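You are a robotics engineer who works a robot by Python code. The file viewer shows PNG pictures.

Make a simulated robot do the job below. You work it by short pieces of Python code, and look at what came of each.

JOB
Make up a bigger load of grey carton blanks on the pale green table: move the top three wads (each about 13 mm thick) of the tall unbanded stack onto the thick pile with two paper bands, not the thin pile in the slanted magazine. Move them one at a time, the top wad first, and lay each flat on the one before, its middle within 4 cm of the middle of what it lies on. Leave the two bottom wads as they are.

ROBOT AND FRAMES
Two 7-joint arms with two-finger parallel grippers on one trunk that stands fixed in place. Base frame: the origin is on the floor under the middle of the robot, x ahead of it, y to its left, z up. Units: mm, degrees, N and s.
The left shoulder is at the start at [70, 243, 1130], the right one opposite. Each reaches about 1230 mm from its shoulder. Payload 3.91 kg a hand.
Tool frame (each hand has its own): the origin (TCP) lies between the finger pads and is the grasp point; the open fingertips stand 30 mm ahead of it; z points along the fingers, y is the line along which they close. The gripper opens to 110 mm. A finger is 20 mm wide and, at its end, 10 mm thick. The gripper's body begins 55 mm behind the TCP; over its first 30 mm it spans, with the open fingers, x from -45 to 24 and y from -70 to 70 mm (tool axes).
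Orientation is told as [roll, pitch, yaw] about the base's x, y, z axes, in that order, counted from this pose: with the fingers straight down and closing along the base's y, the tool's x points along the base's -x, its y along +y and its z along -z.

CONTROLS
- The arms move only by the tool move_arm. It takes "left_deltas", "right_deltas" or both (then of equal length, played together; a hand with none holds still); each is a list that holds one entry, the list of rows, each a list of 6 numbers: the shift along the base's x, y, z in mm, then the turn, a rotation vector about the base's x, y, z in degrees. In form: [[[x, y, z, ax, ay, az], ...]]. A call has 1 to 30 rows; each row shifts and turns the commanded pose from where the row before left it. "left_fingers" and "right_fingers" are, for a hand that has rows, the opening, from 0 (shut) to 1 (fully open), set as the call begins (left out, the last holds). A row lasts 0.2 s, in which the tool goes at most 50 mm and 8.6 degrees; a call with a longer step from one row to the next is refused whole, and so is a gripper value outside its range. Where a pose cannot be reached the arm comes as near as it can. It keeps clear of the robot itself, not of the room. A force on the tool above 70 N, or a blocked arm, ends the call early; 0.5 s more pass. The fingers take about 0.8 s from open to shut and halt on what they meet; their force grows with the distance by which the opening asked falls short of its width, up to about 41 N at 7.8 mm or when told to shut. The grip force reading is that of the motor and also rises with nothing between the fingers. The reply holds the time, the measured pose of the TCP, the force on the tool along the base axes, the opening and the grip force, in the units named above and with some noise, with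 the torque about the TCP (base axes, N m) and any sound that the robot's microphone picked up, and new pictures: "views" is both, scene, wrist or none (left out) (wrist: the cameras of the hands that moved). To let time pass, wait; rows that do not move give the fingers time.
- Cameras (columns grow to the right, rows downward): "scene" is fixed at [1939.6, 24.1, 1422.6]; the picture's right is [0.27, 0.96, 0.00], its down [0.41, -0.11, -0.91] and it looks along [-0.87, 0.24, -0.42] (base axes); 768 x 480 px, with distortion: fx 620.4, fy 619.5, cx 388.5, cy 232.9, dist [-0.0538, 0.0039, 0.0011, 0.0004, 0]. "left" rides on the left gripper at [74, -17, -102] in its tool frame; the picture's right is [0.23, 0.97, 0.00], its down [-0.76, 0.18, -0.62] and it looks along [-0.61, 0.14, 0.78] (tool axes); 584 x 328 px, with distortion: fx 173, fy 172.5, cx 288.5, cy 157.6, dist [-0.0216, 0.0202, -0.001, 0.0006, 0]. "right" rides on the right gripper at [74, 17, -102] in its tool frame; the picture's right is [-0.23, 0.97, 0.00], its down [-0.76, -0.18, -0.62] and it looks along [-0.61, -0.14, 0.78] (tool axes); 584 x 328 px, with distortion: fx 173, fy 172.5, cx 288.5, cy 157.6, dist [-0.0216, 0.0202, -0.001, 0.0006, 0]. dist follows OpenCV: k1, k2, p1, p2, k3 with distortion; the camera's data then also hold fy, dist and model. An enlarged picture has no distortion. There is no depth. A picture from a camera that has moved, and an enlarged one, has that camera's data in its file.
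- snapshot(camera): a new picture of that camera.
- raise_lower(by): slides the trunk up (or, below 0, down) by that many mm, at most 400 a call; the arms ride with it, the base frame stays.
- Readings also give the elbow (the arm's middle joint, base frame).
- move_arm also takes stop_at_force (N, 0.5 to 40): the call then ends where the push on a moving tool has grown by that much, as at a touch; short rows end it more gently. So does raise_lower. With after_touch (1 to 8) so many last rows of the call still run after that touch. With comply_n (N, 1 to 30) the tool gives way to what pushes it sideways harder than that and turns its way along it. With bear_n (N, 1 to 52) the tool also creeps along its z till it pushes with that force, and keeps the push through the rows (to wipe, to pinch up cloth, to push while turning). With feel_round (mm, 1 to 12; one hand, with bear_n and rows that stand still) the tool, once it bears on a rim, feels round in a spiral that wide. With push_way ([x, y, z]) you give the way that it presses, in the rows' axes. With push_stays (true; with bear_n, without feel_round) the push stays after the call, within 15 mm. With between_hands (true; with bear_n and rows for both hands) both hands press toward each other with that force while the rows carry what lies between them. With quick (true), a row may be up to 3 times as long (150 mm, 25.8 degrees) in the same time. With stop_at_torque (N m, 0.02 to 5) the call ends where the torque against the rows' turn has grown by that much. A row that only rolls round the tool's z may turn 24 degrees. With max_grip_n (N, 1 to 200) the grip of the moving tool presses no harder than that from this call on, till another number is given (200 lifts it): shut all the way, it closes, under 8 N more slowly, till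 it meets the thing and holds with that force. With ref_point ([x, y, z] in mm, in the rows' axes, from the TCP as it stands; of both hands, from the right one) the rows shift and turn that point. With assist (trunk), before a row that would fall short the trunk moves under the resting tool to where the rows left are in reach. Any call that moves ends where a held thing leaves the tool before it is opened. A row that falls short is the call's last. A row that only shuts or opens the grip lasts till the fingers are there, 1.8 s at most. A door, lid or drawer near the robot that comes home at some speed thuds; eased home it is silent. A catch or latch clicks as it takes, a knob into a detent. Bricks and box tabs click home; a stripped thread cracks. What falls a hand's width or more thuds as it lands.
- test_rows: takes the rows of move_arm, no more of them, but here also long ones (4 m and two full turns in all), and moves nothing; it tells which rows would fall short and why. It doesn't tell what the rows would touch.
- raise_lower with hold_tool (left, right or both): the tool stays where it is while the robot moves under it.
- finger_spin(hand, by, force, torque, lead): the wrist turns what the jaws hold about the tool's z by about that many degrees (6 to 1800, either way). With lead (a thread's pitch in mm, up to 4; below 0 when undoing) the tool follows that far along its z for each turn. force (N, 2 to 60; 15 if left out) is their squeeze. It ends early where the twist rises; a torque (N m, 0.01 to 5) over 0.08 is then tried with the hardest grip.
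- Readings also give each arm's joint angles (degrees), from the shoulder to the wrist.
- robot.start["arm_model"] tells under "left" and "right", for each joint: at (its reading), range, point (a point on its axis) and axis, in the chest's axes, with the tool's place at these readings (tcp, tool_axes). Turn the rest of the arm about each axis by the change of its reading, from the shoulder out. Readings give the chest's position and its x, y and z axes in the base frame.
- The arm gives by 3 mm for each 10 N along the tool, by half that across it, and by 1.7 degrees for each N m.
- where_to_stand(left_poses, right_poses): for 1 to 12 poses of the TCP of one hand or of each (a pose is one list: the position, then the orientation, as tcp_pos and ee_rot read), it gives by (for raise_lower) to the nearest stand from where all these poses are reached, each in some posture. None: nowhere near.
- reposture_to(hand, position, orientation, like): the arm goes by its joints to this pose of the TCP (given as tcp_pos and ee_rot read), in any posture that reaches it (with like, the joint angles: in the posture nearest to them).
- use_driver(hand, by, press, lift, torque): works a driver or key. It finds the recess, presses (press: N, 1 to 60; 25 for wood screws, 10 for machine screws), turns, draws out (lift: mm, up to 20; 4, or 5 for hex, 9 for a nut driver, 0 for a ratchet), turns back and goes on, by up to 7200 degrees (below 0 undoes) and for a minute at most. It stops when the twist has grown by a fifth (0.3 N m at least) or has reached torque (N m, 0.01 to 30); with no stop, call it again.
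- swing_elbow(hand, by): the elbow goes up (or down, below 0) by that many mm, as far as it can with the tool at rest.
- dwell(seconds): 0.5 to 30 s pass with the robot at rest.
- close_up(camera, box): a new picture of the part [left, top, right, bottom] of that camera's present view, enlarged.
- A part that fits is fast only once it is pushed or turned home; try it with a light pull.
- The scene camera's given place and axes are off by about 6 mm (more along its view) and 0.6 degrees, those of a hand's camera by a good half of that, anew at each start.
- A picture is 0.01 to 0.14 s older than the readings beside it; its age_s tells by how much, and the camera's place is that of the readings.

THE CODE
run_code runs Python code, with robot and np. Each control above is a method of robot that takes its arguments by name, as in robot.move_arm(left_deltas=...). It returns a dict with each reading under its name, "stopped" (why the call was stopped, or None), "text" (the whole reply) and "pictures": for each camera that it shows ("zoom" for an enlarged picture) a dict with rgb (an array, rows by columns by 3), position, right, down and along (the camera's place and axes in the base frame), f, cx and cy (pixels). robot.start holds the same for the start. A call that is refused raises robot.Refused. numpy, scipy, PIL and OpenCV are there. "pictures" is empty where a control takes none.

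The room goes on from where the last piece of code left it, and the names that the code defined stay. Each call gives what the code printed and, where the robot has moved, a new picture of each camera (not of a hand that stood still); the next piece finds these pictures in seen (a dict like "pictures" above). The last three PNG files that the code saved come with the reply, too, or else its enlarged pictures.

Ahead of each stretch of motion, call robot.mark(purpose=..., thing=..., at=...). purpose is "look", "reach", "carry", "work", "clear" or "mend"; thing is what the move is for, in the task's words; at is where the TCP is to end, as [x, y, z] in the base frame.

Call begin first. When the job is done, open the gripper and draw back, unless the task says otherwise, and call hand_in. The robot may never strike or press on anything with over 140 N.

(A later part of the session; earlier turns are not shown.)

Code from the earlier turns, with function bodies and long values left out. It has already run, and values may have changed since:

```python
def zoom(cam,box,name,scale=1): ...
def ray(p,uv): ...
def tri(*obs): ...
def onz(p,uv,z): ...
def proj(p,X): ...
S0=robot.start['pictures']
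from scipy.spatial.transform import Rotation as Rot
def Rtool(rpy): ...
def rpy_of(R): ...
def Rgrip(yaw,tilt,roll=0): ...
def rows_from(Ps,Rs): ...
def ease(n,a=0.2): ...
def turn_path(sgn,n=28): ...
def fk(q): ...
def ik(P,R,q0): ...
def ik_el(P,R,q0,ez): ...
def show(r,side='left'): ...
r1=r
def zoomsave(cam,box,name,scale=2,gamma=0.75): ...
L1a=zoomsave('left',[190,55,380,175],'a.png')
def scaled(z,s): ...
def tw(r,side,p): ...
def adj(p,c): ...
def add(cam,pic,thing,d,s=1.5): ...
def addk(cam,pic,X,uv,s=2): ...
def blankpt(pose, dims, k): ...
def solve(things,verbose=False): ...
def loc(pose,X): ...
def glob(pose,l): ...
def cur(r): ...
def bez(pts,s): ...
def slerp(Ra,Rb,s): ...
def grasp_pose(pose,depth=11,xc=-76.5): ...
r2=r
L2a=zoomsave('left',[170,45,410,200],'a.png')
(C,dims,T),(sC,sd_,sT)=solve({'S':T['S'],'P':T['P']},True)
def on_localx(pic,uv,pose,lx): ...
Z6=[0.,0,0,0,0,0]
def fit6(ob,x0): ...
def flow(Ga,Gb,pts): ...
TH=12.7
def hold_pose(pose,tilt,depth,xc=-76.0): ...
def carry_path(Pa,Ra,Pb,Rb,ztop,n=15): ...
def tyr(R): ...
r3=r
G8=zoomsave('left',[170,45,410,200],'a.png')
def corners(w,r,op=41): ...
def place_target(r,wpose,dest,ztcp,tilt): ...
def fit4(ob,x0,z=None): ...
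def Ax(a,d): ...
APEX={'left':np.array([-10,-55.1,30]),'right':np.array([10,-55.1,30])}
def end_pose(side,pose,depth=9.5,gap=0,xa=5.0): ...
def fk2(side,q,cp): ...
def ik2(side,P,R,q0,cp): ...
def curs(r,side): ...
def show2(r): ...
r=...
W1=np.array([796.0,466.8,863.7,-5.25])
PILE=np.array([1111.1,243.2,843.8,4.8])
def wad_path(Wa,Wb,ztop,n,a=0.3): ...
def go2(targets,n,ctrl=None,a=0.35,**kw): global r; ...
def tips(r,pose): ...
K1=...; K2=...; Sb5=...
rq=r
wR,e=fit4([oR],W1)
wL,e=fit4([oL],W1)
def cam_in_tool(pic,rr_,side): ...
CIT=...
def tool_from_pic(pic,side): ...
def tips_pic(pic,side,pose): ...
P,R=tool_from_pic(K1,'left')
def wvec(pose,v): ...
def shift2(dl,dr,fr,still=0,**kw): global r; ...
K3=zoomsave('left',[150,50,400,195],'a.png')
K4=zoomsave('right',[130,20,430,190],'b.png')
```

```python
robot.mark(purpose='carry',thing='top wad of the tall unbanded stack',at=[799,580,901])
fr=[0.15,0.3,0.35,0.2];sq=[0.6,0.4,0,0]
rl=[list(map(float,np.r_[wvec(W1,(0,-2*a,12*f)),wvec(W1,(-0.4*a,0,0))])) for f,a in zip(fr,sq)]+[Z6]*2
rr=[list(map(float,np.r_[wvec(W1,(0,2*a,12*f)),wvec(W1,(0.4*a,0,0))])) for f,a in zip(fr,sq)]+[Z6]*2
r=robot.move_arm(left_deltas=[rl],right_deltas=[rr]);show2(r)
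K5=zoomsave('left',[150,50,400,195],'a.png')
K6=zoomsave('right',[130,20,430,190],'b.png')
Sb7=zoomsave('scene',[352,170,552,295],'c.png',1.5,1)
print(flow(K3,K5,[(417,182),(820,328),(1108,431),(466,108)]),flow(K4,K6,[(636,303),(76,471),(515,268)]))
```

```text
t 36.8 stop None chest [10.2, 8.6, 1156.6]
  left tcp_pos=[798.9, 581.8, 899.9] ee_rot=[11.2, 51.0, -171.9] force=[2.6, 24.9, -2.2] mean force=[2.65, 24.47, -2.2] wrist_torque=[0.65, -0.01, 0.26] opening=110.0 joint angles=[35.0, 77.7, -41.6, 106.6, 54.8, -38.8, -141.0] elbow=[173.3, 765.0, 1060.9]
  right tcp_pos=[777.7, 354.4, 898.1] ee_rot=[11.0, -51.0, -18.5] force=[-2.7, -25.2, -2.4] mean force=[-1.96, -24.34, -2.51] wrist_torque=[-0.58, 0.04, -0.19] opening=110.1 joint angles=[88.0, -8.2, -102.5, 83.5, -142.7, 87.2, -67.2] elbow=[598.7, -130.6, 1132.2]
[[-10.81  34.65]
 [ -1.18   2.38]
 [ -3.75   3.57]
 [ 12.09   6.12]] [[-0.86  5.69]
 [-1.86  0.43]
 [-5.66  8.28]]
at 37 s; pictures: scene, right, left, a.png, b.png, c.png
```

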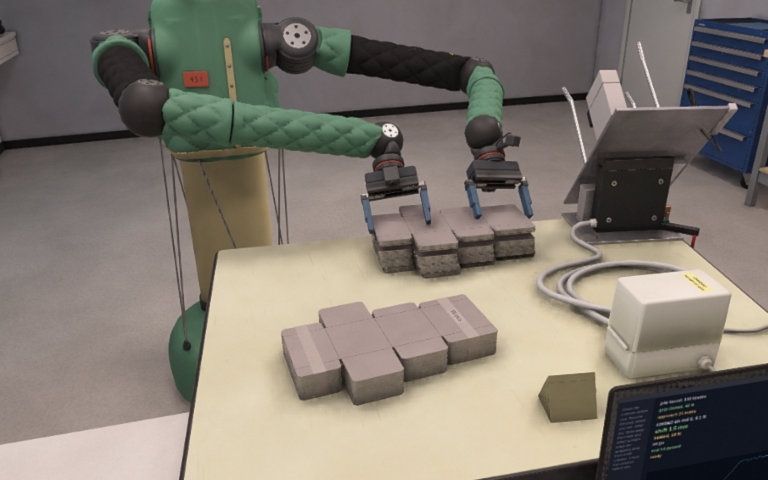

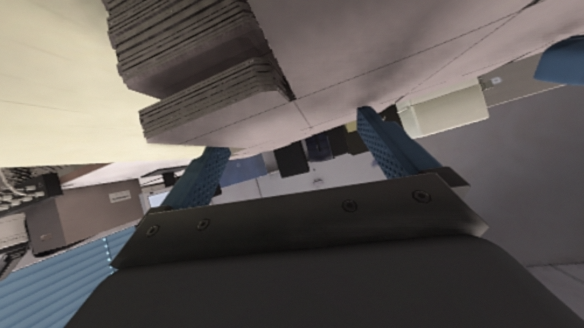

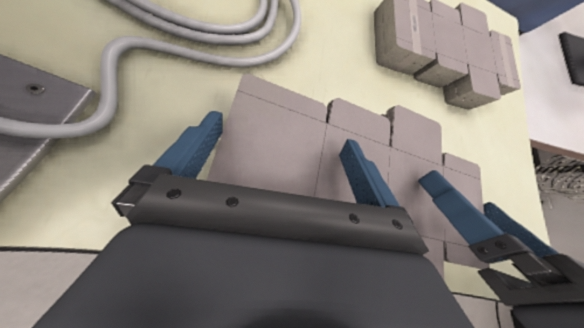

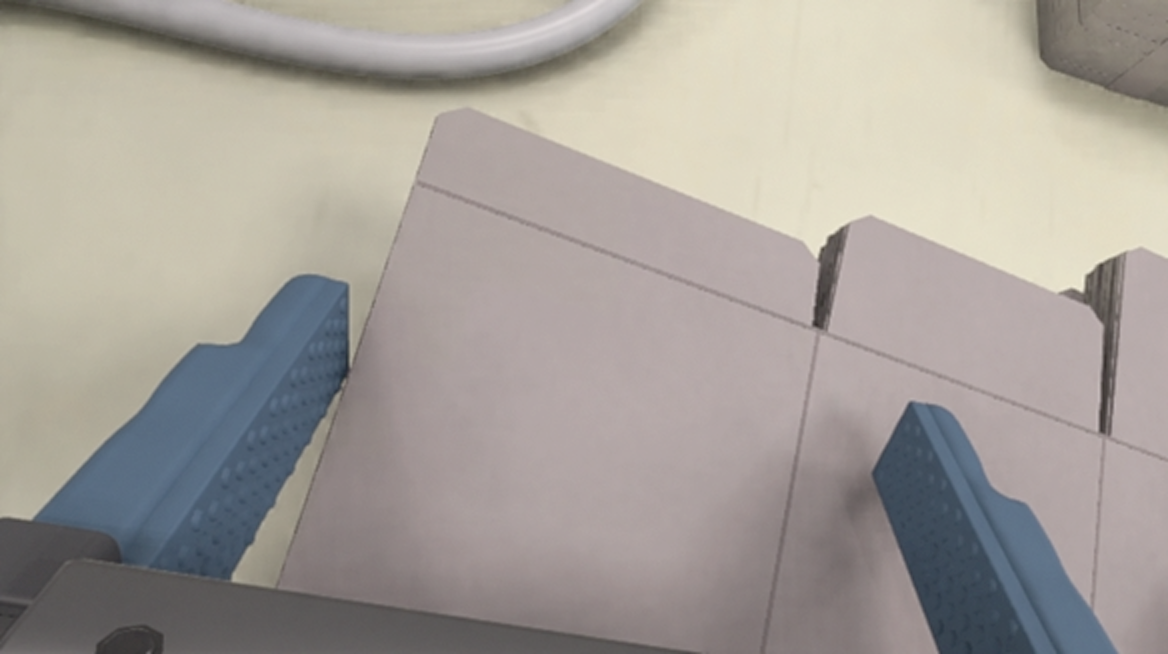

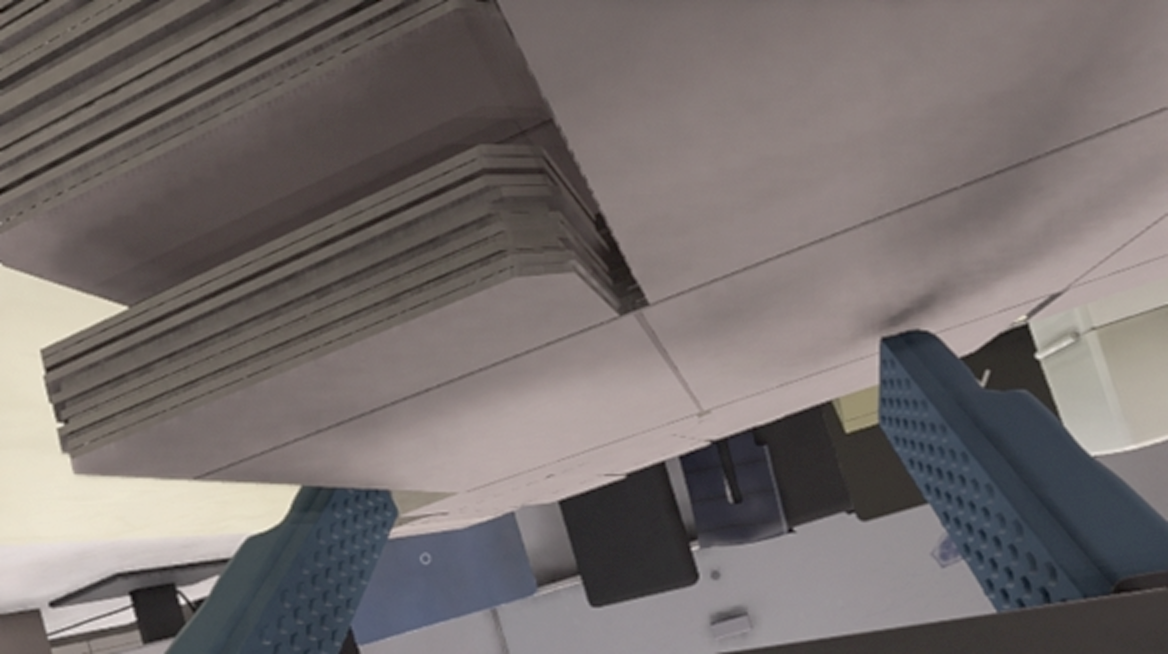

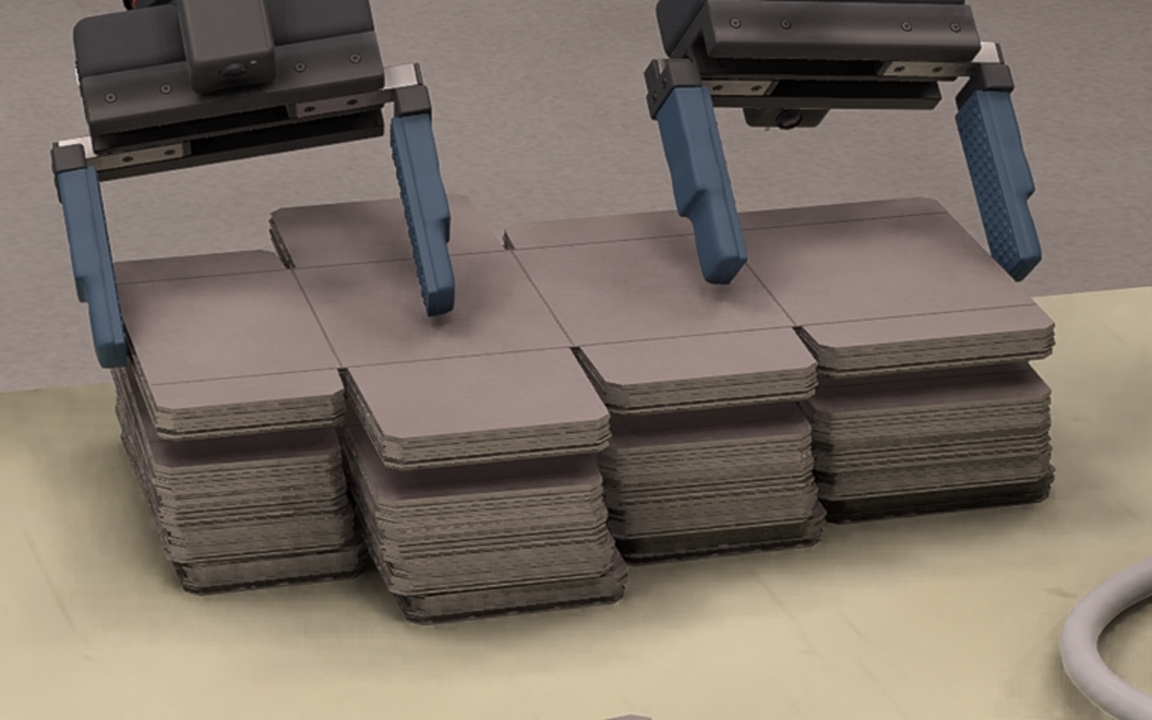

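```python
w,e=fit4([('scene',Sb7,{'A1':(290,267),'A2':(512,249),'B0':(152,384),'B1':(343,367),'B2':(574,346),'B3':(796,326),'B4':(1032,303),'A4':(948,211)}),('left',K5,{'B4':(417,182),'B3':(819,330),'B2':(1104,435)})],W1);print(w,e)
Wh=w
def carry_rows(path,r,inward=6.0):
    out={}
    for side,sg in (('left',-1),('right',1)):
        P,R=curs(r,side);l=loc(path[0],P)+[0,sg*inward,0]
        out[side]=rows_from([glob(p,l) for p in path],[Ax('z',p[3]-path[0][3])@R for p in path])
    return out
def wad_path2(Wa,Wb,ztop,n,a=0.3):
    s=ease(n,a);Pa,Pb=Wa[:3],Wb[:3];d=(Pb-Pa)[:2]
    pts=[Pa,np.r_[Pa[:2]+d*0.04,ztop],np.r_[Pa[:2]+d*0.5,ztop],np.r_[Pb[:2]-d*0.04,ztop],Pb]
    return [np.r_[P,Wa[3]+(Wb[3]-Wa[3])*np.linalg.norm((P-Pa)[:2])/np.linalg.norm(d)] for P in bez(pts,s)]
path=wad_path2(Wh,PILE+[0,0,TH+11,0],895,22)
cr=carry_rows(path,r)
t=robot.test_rows(left_deltas=[cr['left']],right_deltas=[cr['right']])['text'];print(t)
if 'every row is in reach' in t:
    robot.mark(purpose='carry',thing='top wad, onto the thick pile with two paper bands',at=list(map(float,curs(r,'left')[0]+np.array(cr['left'])[:,:3].sum(0))))
    r=robot.move_arm(left_deltas=[cr['left']],right_deltas=[cr['right']]);show2(r)
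    K7=zoomsave('left',[150,50,400,195],'a.png')
    K8=zoomsave('right',[130,20,430,190],'b.png')
    Sp1=zoomsave('scene',[265,255,513,420],'c.png',1.5,1)
```

```text
[796.27 468.15 876.18  -4.88] 3.0003276835316517
every row is in reach
t 41.6 stop None chest [14.4, 3.8, 1160.2]
  left tcp_pos=[1094.4, 355.9, 890.6] ee_rot=[11.5, 50.8, -162.3] force=[-2.0, 17.3, -1.5] mean force=None wrist_torque=[0.49, 0.06, 0.23] opening=110.0 joint angles=[58.4, 34.9, -48.4, 73.4, 31.2, -56.2, -136.4] elbow=[472.4, 526.8, 941.5]
  right tcp_pos=[1112.0, 126.0, 890.5] ee_rot=[11.7, -50.9, -9.4] force=[1.2, -17.4, -2.4] mean force=None wrist_torque=[-0.47, -0.03, -0.23] opening=110.1 joint angles=[86.9, 4.1, -102.3, 54.6, -134.7, 47.3, -101.0] elbow=[612.0, -243.4, 1124.5]
at 42 s; pictures: scene, right, left, a.png, b.png, c.png
```

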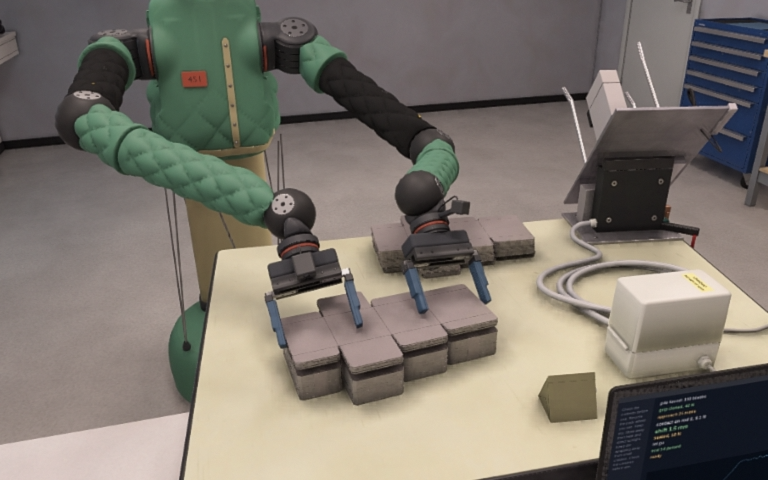

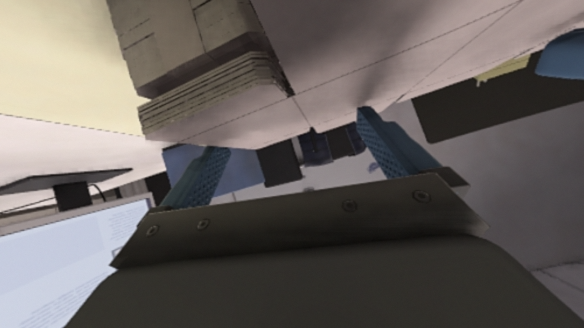

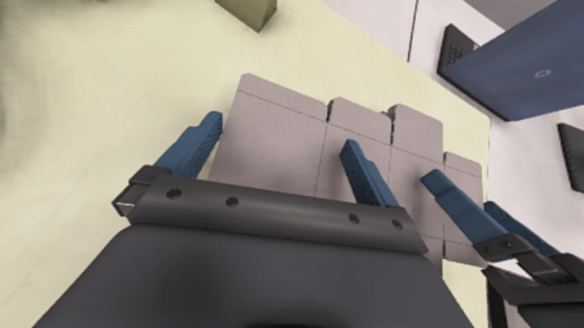

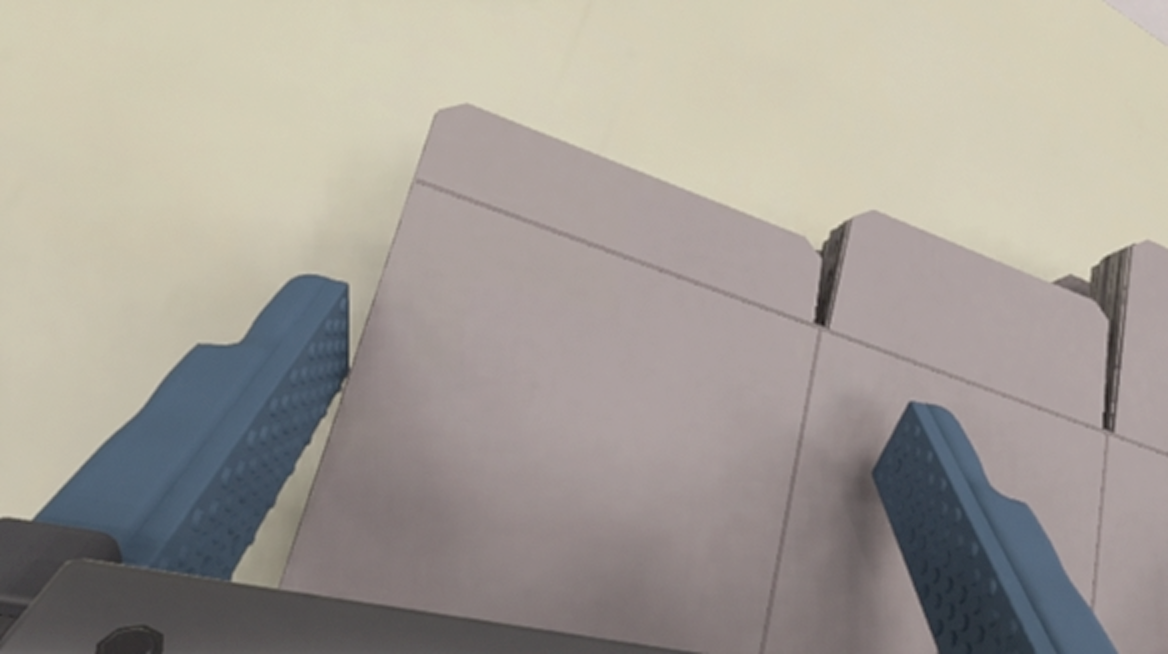

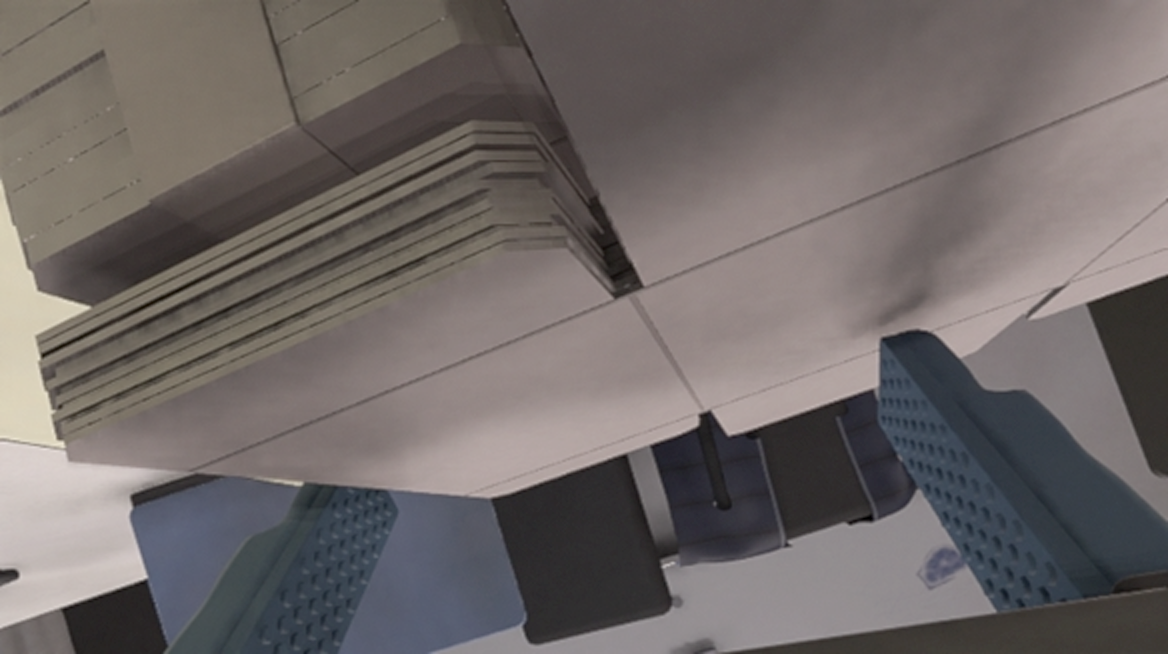

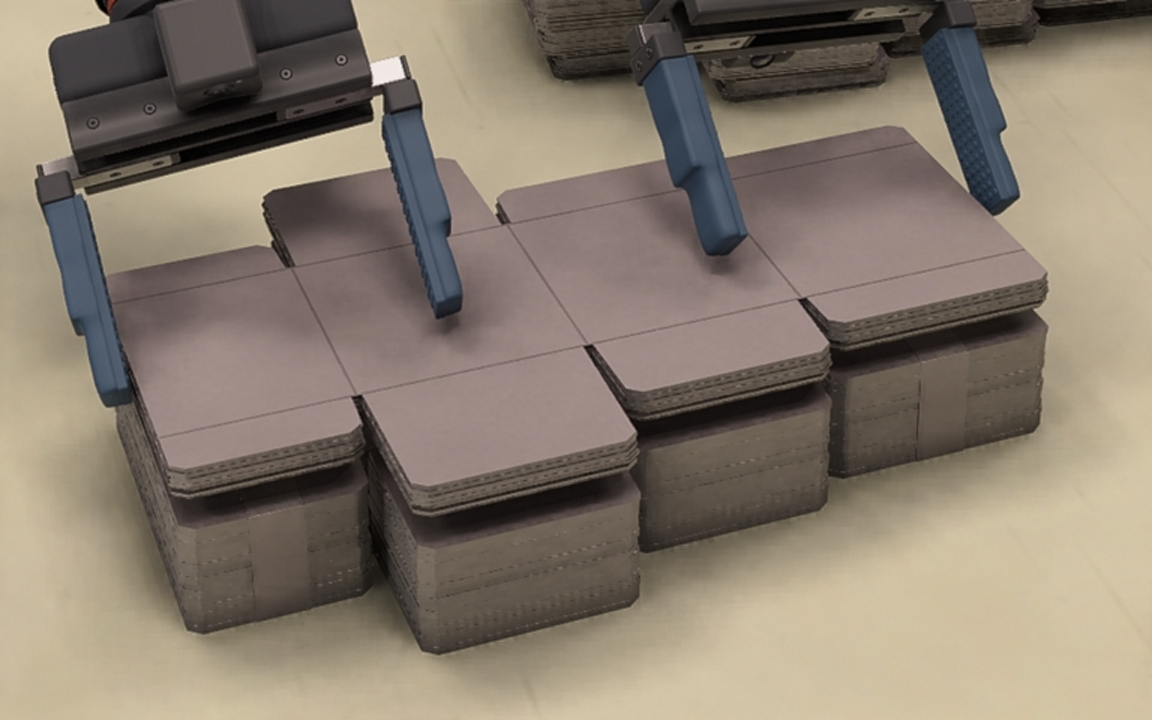

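```python
robot.mark(purpose='carry',thing='top wad, onto the thick pile with two paper bands',at=[1094,357,880])
shift2((0,1,-10.5),(0,1,-10.5),[0.3,0.35,0.25,0.1],still=2)
K9=zoomsave('right',[130,20,430,190],'b.png')
Sp2=zoomsave('scene',[265,255,513,420],'c.png',1.5,1)
```

```text
t 42.9 stop None chest [14.1, 3.8, 1160.2]
  left tcp_pos=[1093.5, 355.5, 882.4] ee_rot=[11.4, 51.0, -162.5] force=[-0.7, 17.2, -0.2] mean force=[-1.05, 16.93, -0.41] wrist_torque=[0.57, 0.04, 0.23] opening=110.0 joint angles=[57.9, 34.8, -48.6, 73.0, 30.8, -55.4, -136.3] elbow=[475.5, 527.0, 938.2]
  right tcp_pos=[1113.0, 126.8, 880.2] ee_rot=[11.8, -50.8, -9.5] force=[0.9, -16.8, -2.6] mean force=[1.41, -16.8, -2.28] wrist_torque=[-0.43, -0.02, -0.22] opening=110.1 joint angles=[86.2, 3.7, -102.5, 53.9, -135.2, 46.7, -100.7] elbow=[609.3, -240.2, 1116.8]
   left_mean force: [-1.05, 16.93, -0.41]
   right_mean force: [1.41, -16.8, -2.28]
at 43 s; pictures: scene, right, left, b.png, c.png
```

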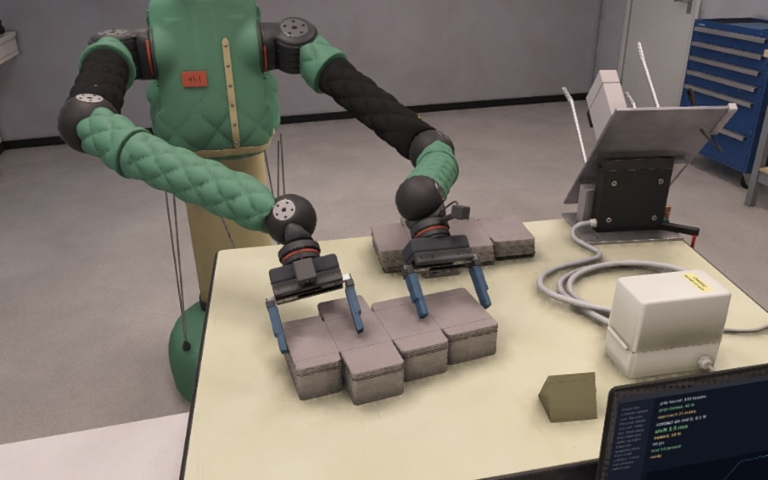

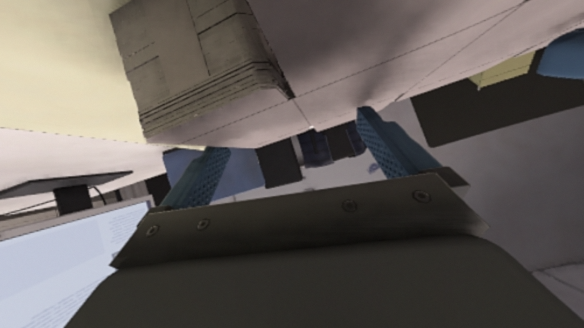

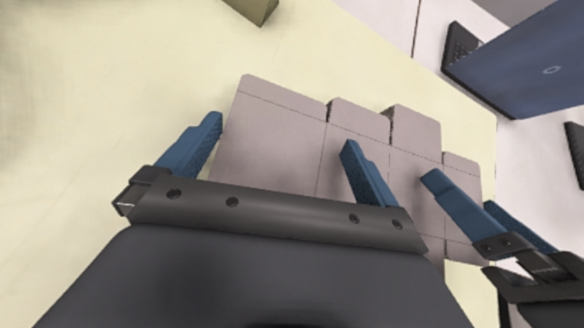

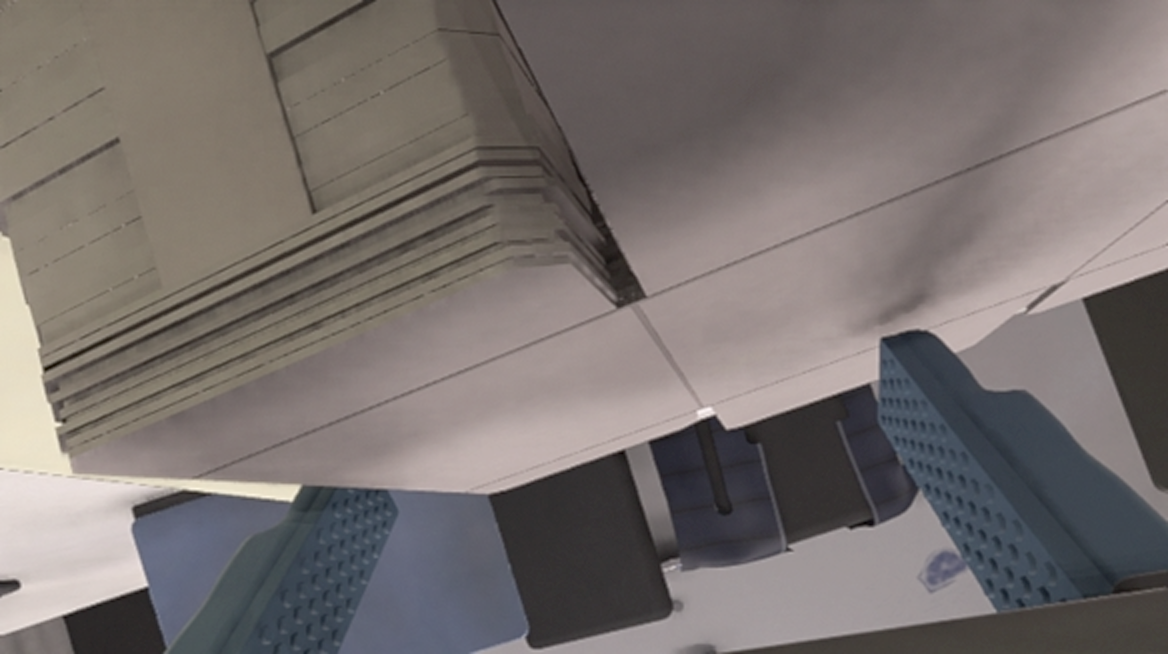

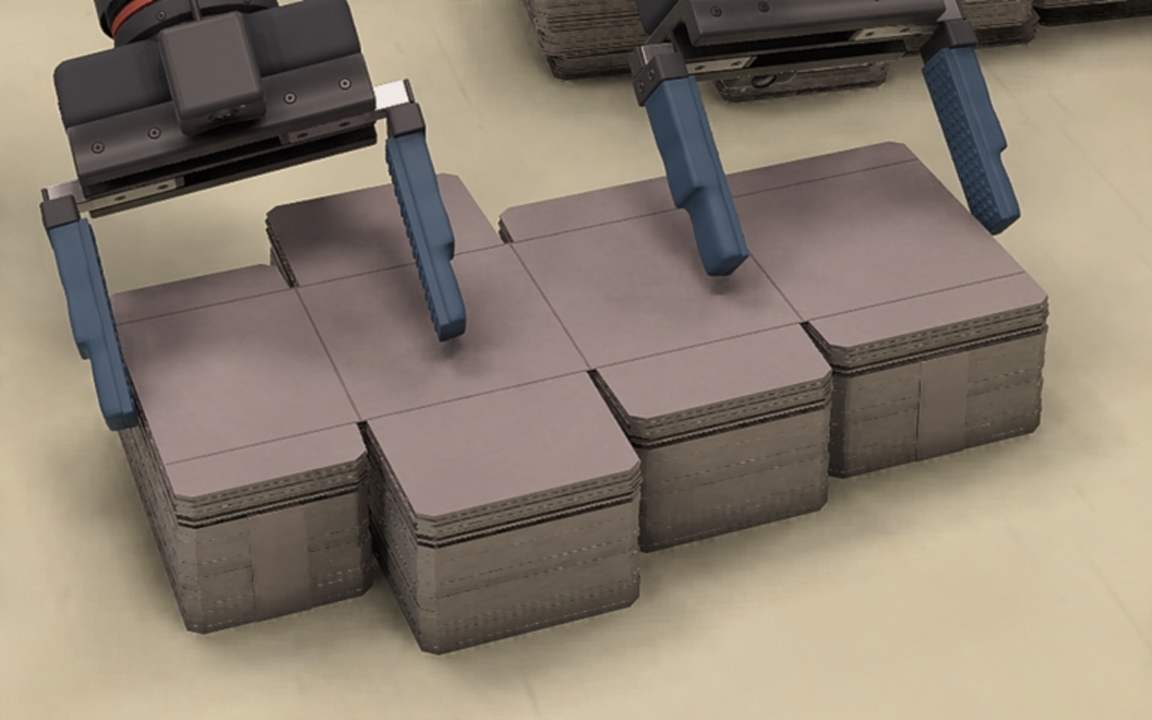

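```python
for a,b in [((163,438),(165,468)),((391,469),(391,500)),((591,455),(590,485)),((1040,363),(1040,395))]:
    print(onz(adj(Sb7,C['scene']),b,863.7-TH)-onz(adj(Sb5,C['scene']),a,863.7))
W2=np.array([795.5,467.5,863.7-TH,-5.1])
def release_return(r,Wfrom,Wto,depth_to,gap_to,ztop_apex,n=18,xa=2.5):
    rows={}
    for side,sg in (('left',1),('right',-1)):
        P,R=curs(r,side)
        # commanded pose: measured one plus the squeeze's give
        Pc=P+wvec(Wfrom,(0,-sg*4.6,0));Rc=end_pose(side,Wfrom)[1];Rc=Rot.from_rotvec(wvec(Wfrom,(-sg*0.4,0,0)),degrees=True).as_matrix()@Rc
        P1=Pc+wvec(Wfrom,(0,sg*5,-0.5));P2=Pc+wvec(Wfrom,(0,sg*11,0))
        Pb,Rb=end_pose(side,Wto,depth_to,gap_to,xa)
        zt=ztop_apex+34
        d=(Pb-P2)[:2];s=ease(n,0.3)
        Ps=bez([P2,np.r_[P2[:2]+wvec(Wfrom,(0,sg*8,0))[:2],zt],np.r_[P2[:2]+0.03*d,zt],np.r_[P2[:2]+0.5*d,zt],np.r_[Pb[:2]-0.03*d,zt],np.r_[Pb[:2],zt],Pb],s)
        h=[min(1,np.linalg.norm((p-P2)[:2])/np.linalg.norm(d)) for p in Ps];h[-1]=1
        rows[side]=rows_from([Pc,P1]+Ps,[Rc,Rc]+slerp(Rc,Rb,h))
        if side=='left': end=Pb
        print(side,[tuple(np.round(p+R@APEX[side]).astype(int).tolist()) for p in Ps])
    return rows,end
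rows,end=release_return(r,PILE,W2,-14,9,892)
t=robot.test_rows(left_deltas=[rows['left']],right_deltas=[rows['right']])['text'];print(t)
if 'every row is in reach' in t:
    robot.mark(purpose='clear',thing='first wad, laid on the banded pile',at=list(map(float,curs(r,'left')[0]+np.array(rows['left'])[:2,:3].sum(0))))
    r=robot.move_arm(left_deltas=[rows['left'][:2]],right_deltas=[rows['right'][:2]]);show2(r)
    if abs(r['left_force'][1])<4 and r['stopped'] is None:
        robot.mark(purpose='reach',thing='second wad of the tall unbanded stack',at=list(map(float,end)))
        r=robot.move_arm(left_deltas=[rows['left'][2:]],right_deltas=[rows['right'][2:]]);show2(r);tips(r,W2)
        K1=zoomsave('left',[150,50,400,195],'a.png')
        K2=zoomsave('right',[130,0,430,170],'b.png')
        Sb5=zoomsave('scene',[352,170,552,295],'c.png',1.5,1)
```

```text
[ -1.59   0.9  -12.7 ]
[ -1.25   0.52 -12.7 ]
[ -1.87   0.78 -12.7 ]
[  0.72   0.84 -12.7 ]
left [(1102, 415, 849), (1102, 416, 852), (1102, 418, 861), (1096, 423, 873), (1081, 434, 882), (1060, 450, 887), (1034, 469, 889), (1008, 489, 891), (983, 508, 891), (957, 527, 892), (931, 547, 892), (906, 566, 892), (880, 586, 891), (855, 605, 890), (833, 621, 887), (817, 634, 884), (807, 642, 877), (804, 644, 869), (804, 644, 866)]
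right [(1130, 69, 847), (1130, 69, 850), (1130, 68, 860), (1123, 71, 873), (1105, 83, 882), (1081, 99, 886), (1052, 119, 889), (1023, 139, 890), (994, 159, 891), (965, 178, 891), (936, 198, 891), (907, 218, 891), (878, 237, 891), (849, 257, 889), (824, 273, 887), (806, 285, 884), (793, 293, 877), (790, 296, 869), (790, 296, 865)]
every row is in reach
t 43.8 stop None chest [14.4, 4.0, 1158.6]
  left tcp_pos=[1093.0, 358.0, 881.8] ee_rot=[12.9, 50.8, -161.7] force=[-0.8, 0.7, -0.1] mean force=None wrist_torque=[0.0, 0.0, 0.0] opening=109.9 joint angles=[57.7, 35.1, -48.3, 73.0, 32.2, -54.4, -136.8] elbow=[467.5, 531.0, 933.9]
  right tcp_pos=[1112.1, 123.8, 881.4] ee_rot=[13.2, -50.6, -9.8] force=[-0.3, -0.2, 0.0] mean force=None wrist_torque=[0.0, -0.02, 0.0] opening=110.0 joint angles=[86.2, 4.5, -102.3, 54.8, -135.1, 45.8, -100.7] elbow=[608.9, -251.4, 1115.2]
t 47.7 stop None chest [10.6, 7.0, 1160.9]
  left tcp_pos=[794.7, 588.8, 896.7] ee_rot=[13.3, 51.0, -171.4] force=[0.3, 0.8, -0.1] mean force=None wrist_torque=[-0.02, 0.02, 0.04] opening=109.9 joint angles=[33.5, 78.5, -41.0, 105.9, 57.9, -36.1, -143.4] elbow=[167.8, 770.0, 1064.3]
  right tcp_pos=[771.8, 351.3, 900.4] ee_rot=[13.3, -50.7, -19.8] force=[-0.2, 0.2, 0.1] mean force=None wrist_torque=[-0.04, 0.0, -0.04] opening=110.0 joint angles=[87.9, -7.3, -102.4, 85.4, -143.3, 86.8, -65.8] elbow=[599.8, -139.3, 1130.5]
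left outer [  2.86 172.36  11.58] inner [ 9.11 63.5  27.53]
right outer [   0.08 -169.65   15.14] inner [  8.32 -60.94  31.2 ]
at 48 s; pictures: scene, right, left, a.png, b.png, c.png
```

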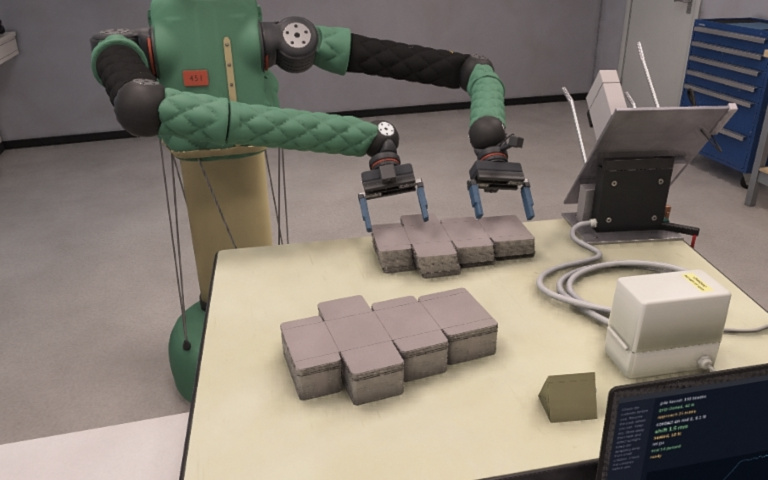

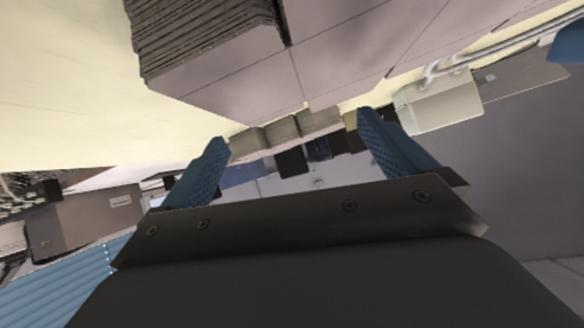

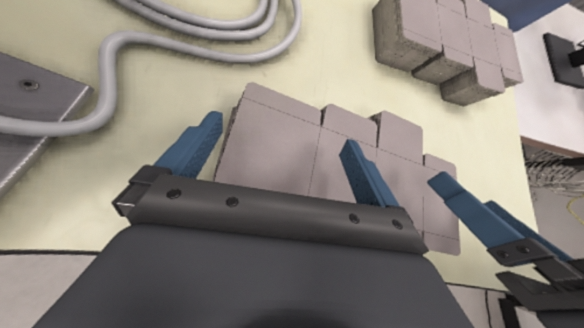

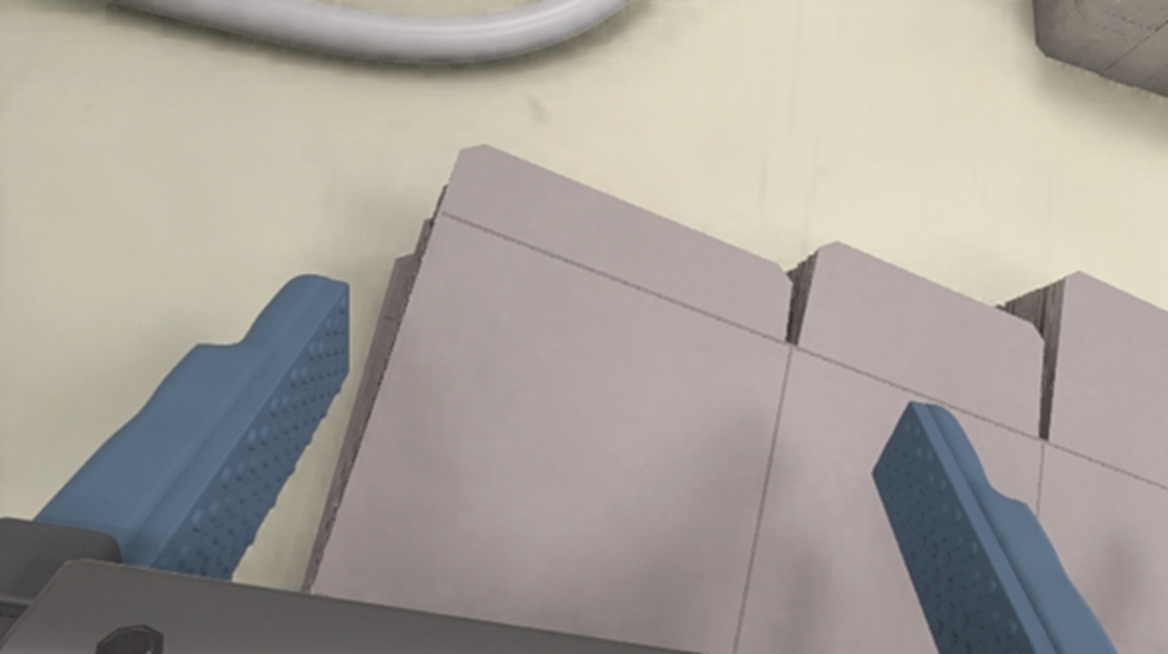

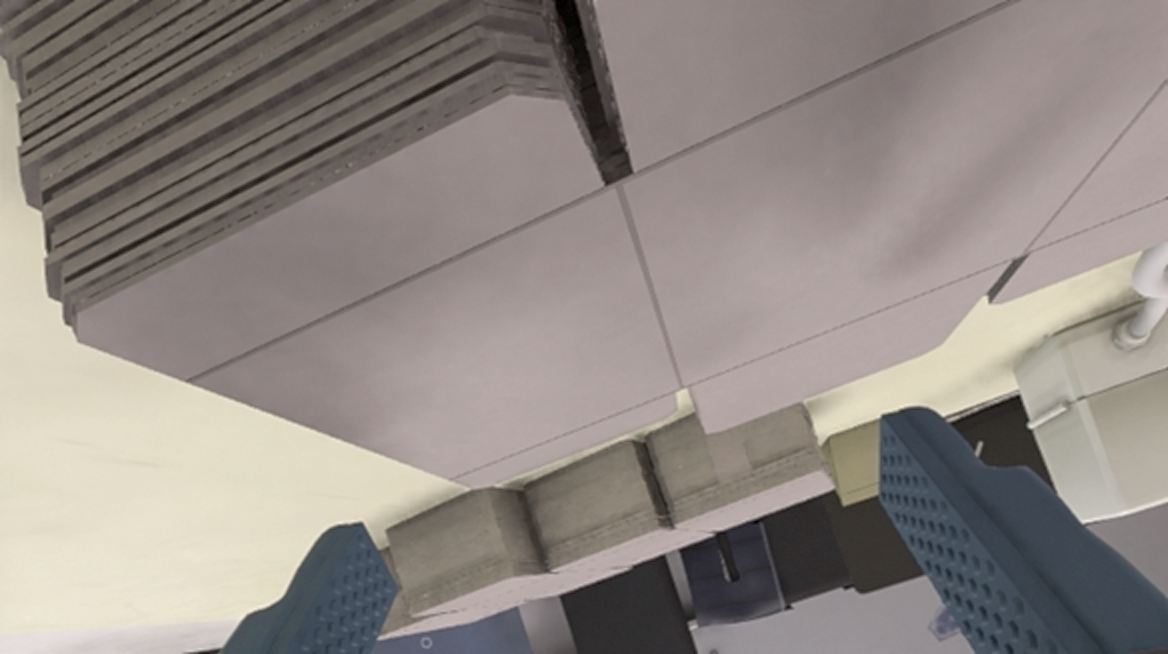

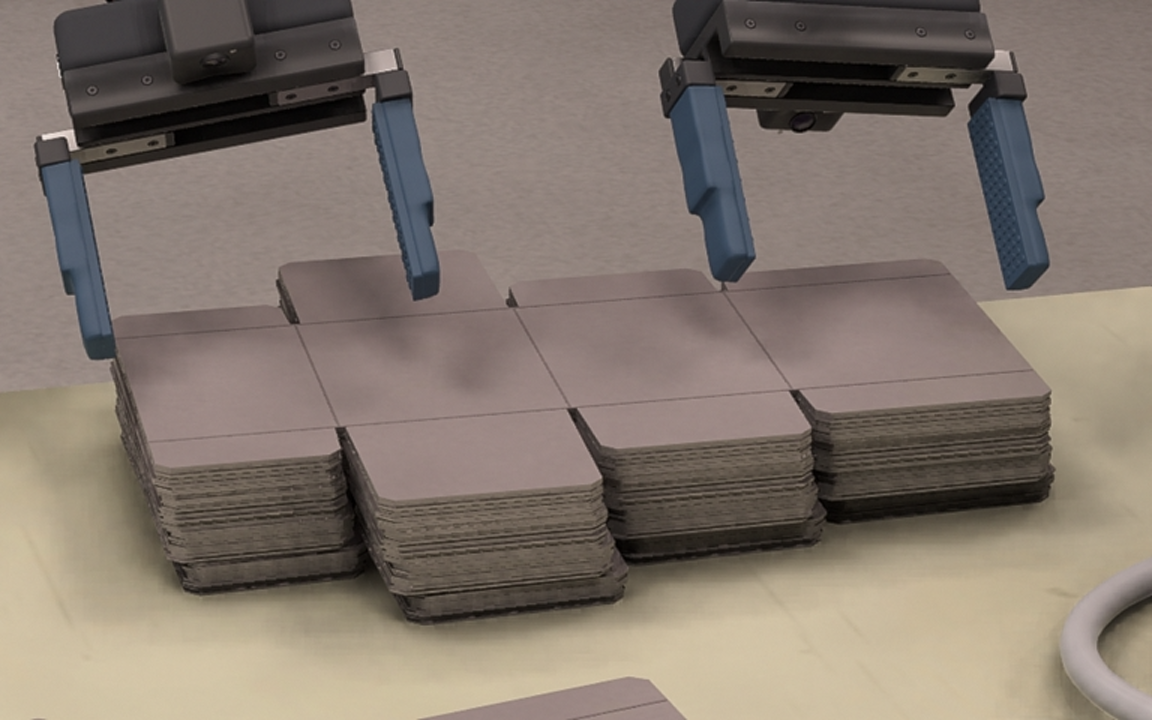

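```python
oR=('right',K2,{'A0':(188,381),'A1':(619,182),'B0':(452,480),'B1':(682,388),'B2':(1024,254)})
oL=('left',K1,{'B4':(442,213),'B3':(792,346),'B2':(1044,441)})
oS=('scene',Sb5,{'A1':(296,324),'A2':(513,307),'A3':(725,291),'A4':(952,274),'B0':(148,443),'B1':(340,427),'B2':(570,408),'B3':(793,389),'B4':(1033,369)})
wR,e=fit4([oR],W2);print(wR,e)
wL,e=fit4([oL],W2);print(wL,e)
wS,e=fit4([oS],W2,851);print(wS,e)
oL_=tips_pic(K1,'left',wL);oR_=tips_pic(K2,'right',wR)
print(tips(r,wS))
```

```text
[792.52 468.01 851.98  -6.31] 0.6564165565353933
[795.59 470.09 850.06  -6.43] 0.29416414390209505
[795.57 468.04 851.02  -6.56] 0.7879097420322717
left outer [ -1.85 171.04  11.98] inner [ 6.86 62.33 27.85]
right outer [   4.94 -169.86   14.97] inner [ 10.73 -60.98  30.98]
left outer [ -1.56 171.83  11.56] inner [ 7.47 63.17 27.51]
right outer [   4.41 -170.14   15.12] inner [  9.86 -61.25  31.18]
None
at 48 s; pictures: none, as the robot has not moved
```

```python
W2=np.array([795.0,468.4,851.0,-6.45])
def descend(pose,apx,depth=9.0,gap=5.0,xa=2.5,n=4):
    global r
    s=ease(n,0.4);rows={}
    for side in ('left','right'):
        Ra=curs(r,side)[1];Pa=glob(pose,apx[side])-Ra@APEX[side]
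        Pb,Rb=end_pose(side,pose,depth,gap,xa)
        rows[side]=rows_from([Pa+(Pb-Pa)*t for t in s],slerp(Ra,Rb,s))
        if side=='left': end=Pb
    return rows,end
rows,end=descend(W2,{'left':(-1.7,171.3,11.8),'right':(4.7,-170.0,15.0)})
robot.mark(purpose='reach',thing='second wad of the tall unbanded stack',at=list(map(float,end)))
r=robot.move_arm(left_deltas=[rows['left']],right_deltas=[rows['right']]);show2(r);tips(r,W2)
K1=zoomsave('left',[150,50,400,195],'a.png')
K2=zoomsave('right',[130,20,430,190],'b.png')
Sb5=zoomsave('scene',[352,170,552,295],'c.png',1.5,1)
```

```text
t 49.1 stop None chest [9.8, 7.1, 1157.9]
  left tcp_pos=[798.6, 586.6, 876.9] ee_rot=[12.3, 50.7, -173.1] force=[-0.7, 0.3, 0.4] mean force=None wrist_torque=[-0.02, -0.02, 0.01] opening=109.9 joint angles=[33.5, 77.3, -42.0, 104.7, 58.1, -35.5, -145.5] elbow=[170.7, 765.0, 1055.8]
  right tcp_pos=[769.3, 350.9, 876.6] ee_rot=[12.4, -50.7, -19.5] force=[-0.5, 0.2, -0.1] mean force=None wrist_torque=[0.01, 0.01, 0.0] opening=110.0 joint angles=[86.1, -7.8, -103.0, 84.3, -144.5, 87.1, -65.6] elbow=[597.8, -133.9, 1116.9]
left outer [  4.09 169.89  -7.84] inner [11.27 60.94  7.03]
right outer [   1.8  -171.55   -8.19] inner [  8.27 -62.56   6.8 ]
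at 49 s; pictures: scene, right, left, a.png, b.png, c.png
```

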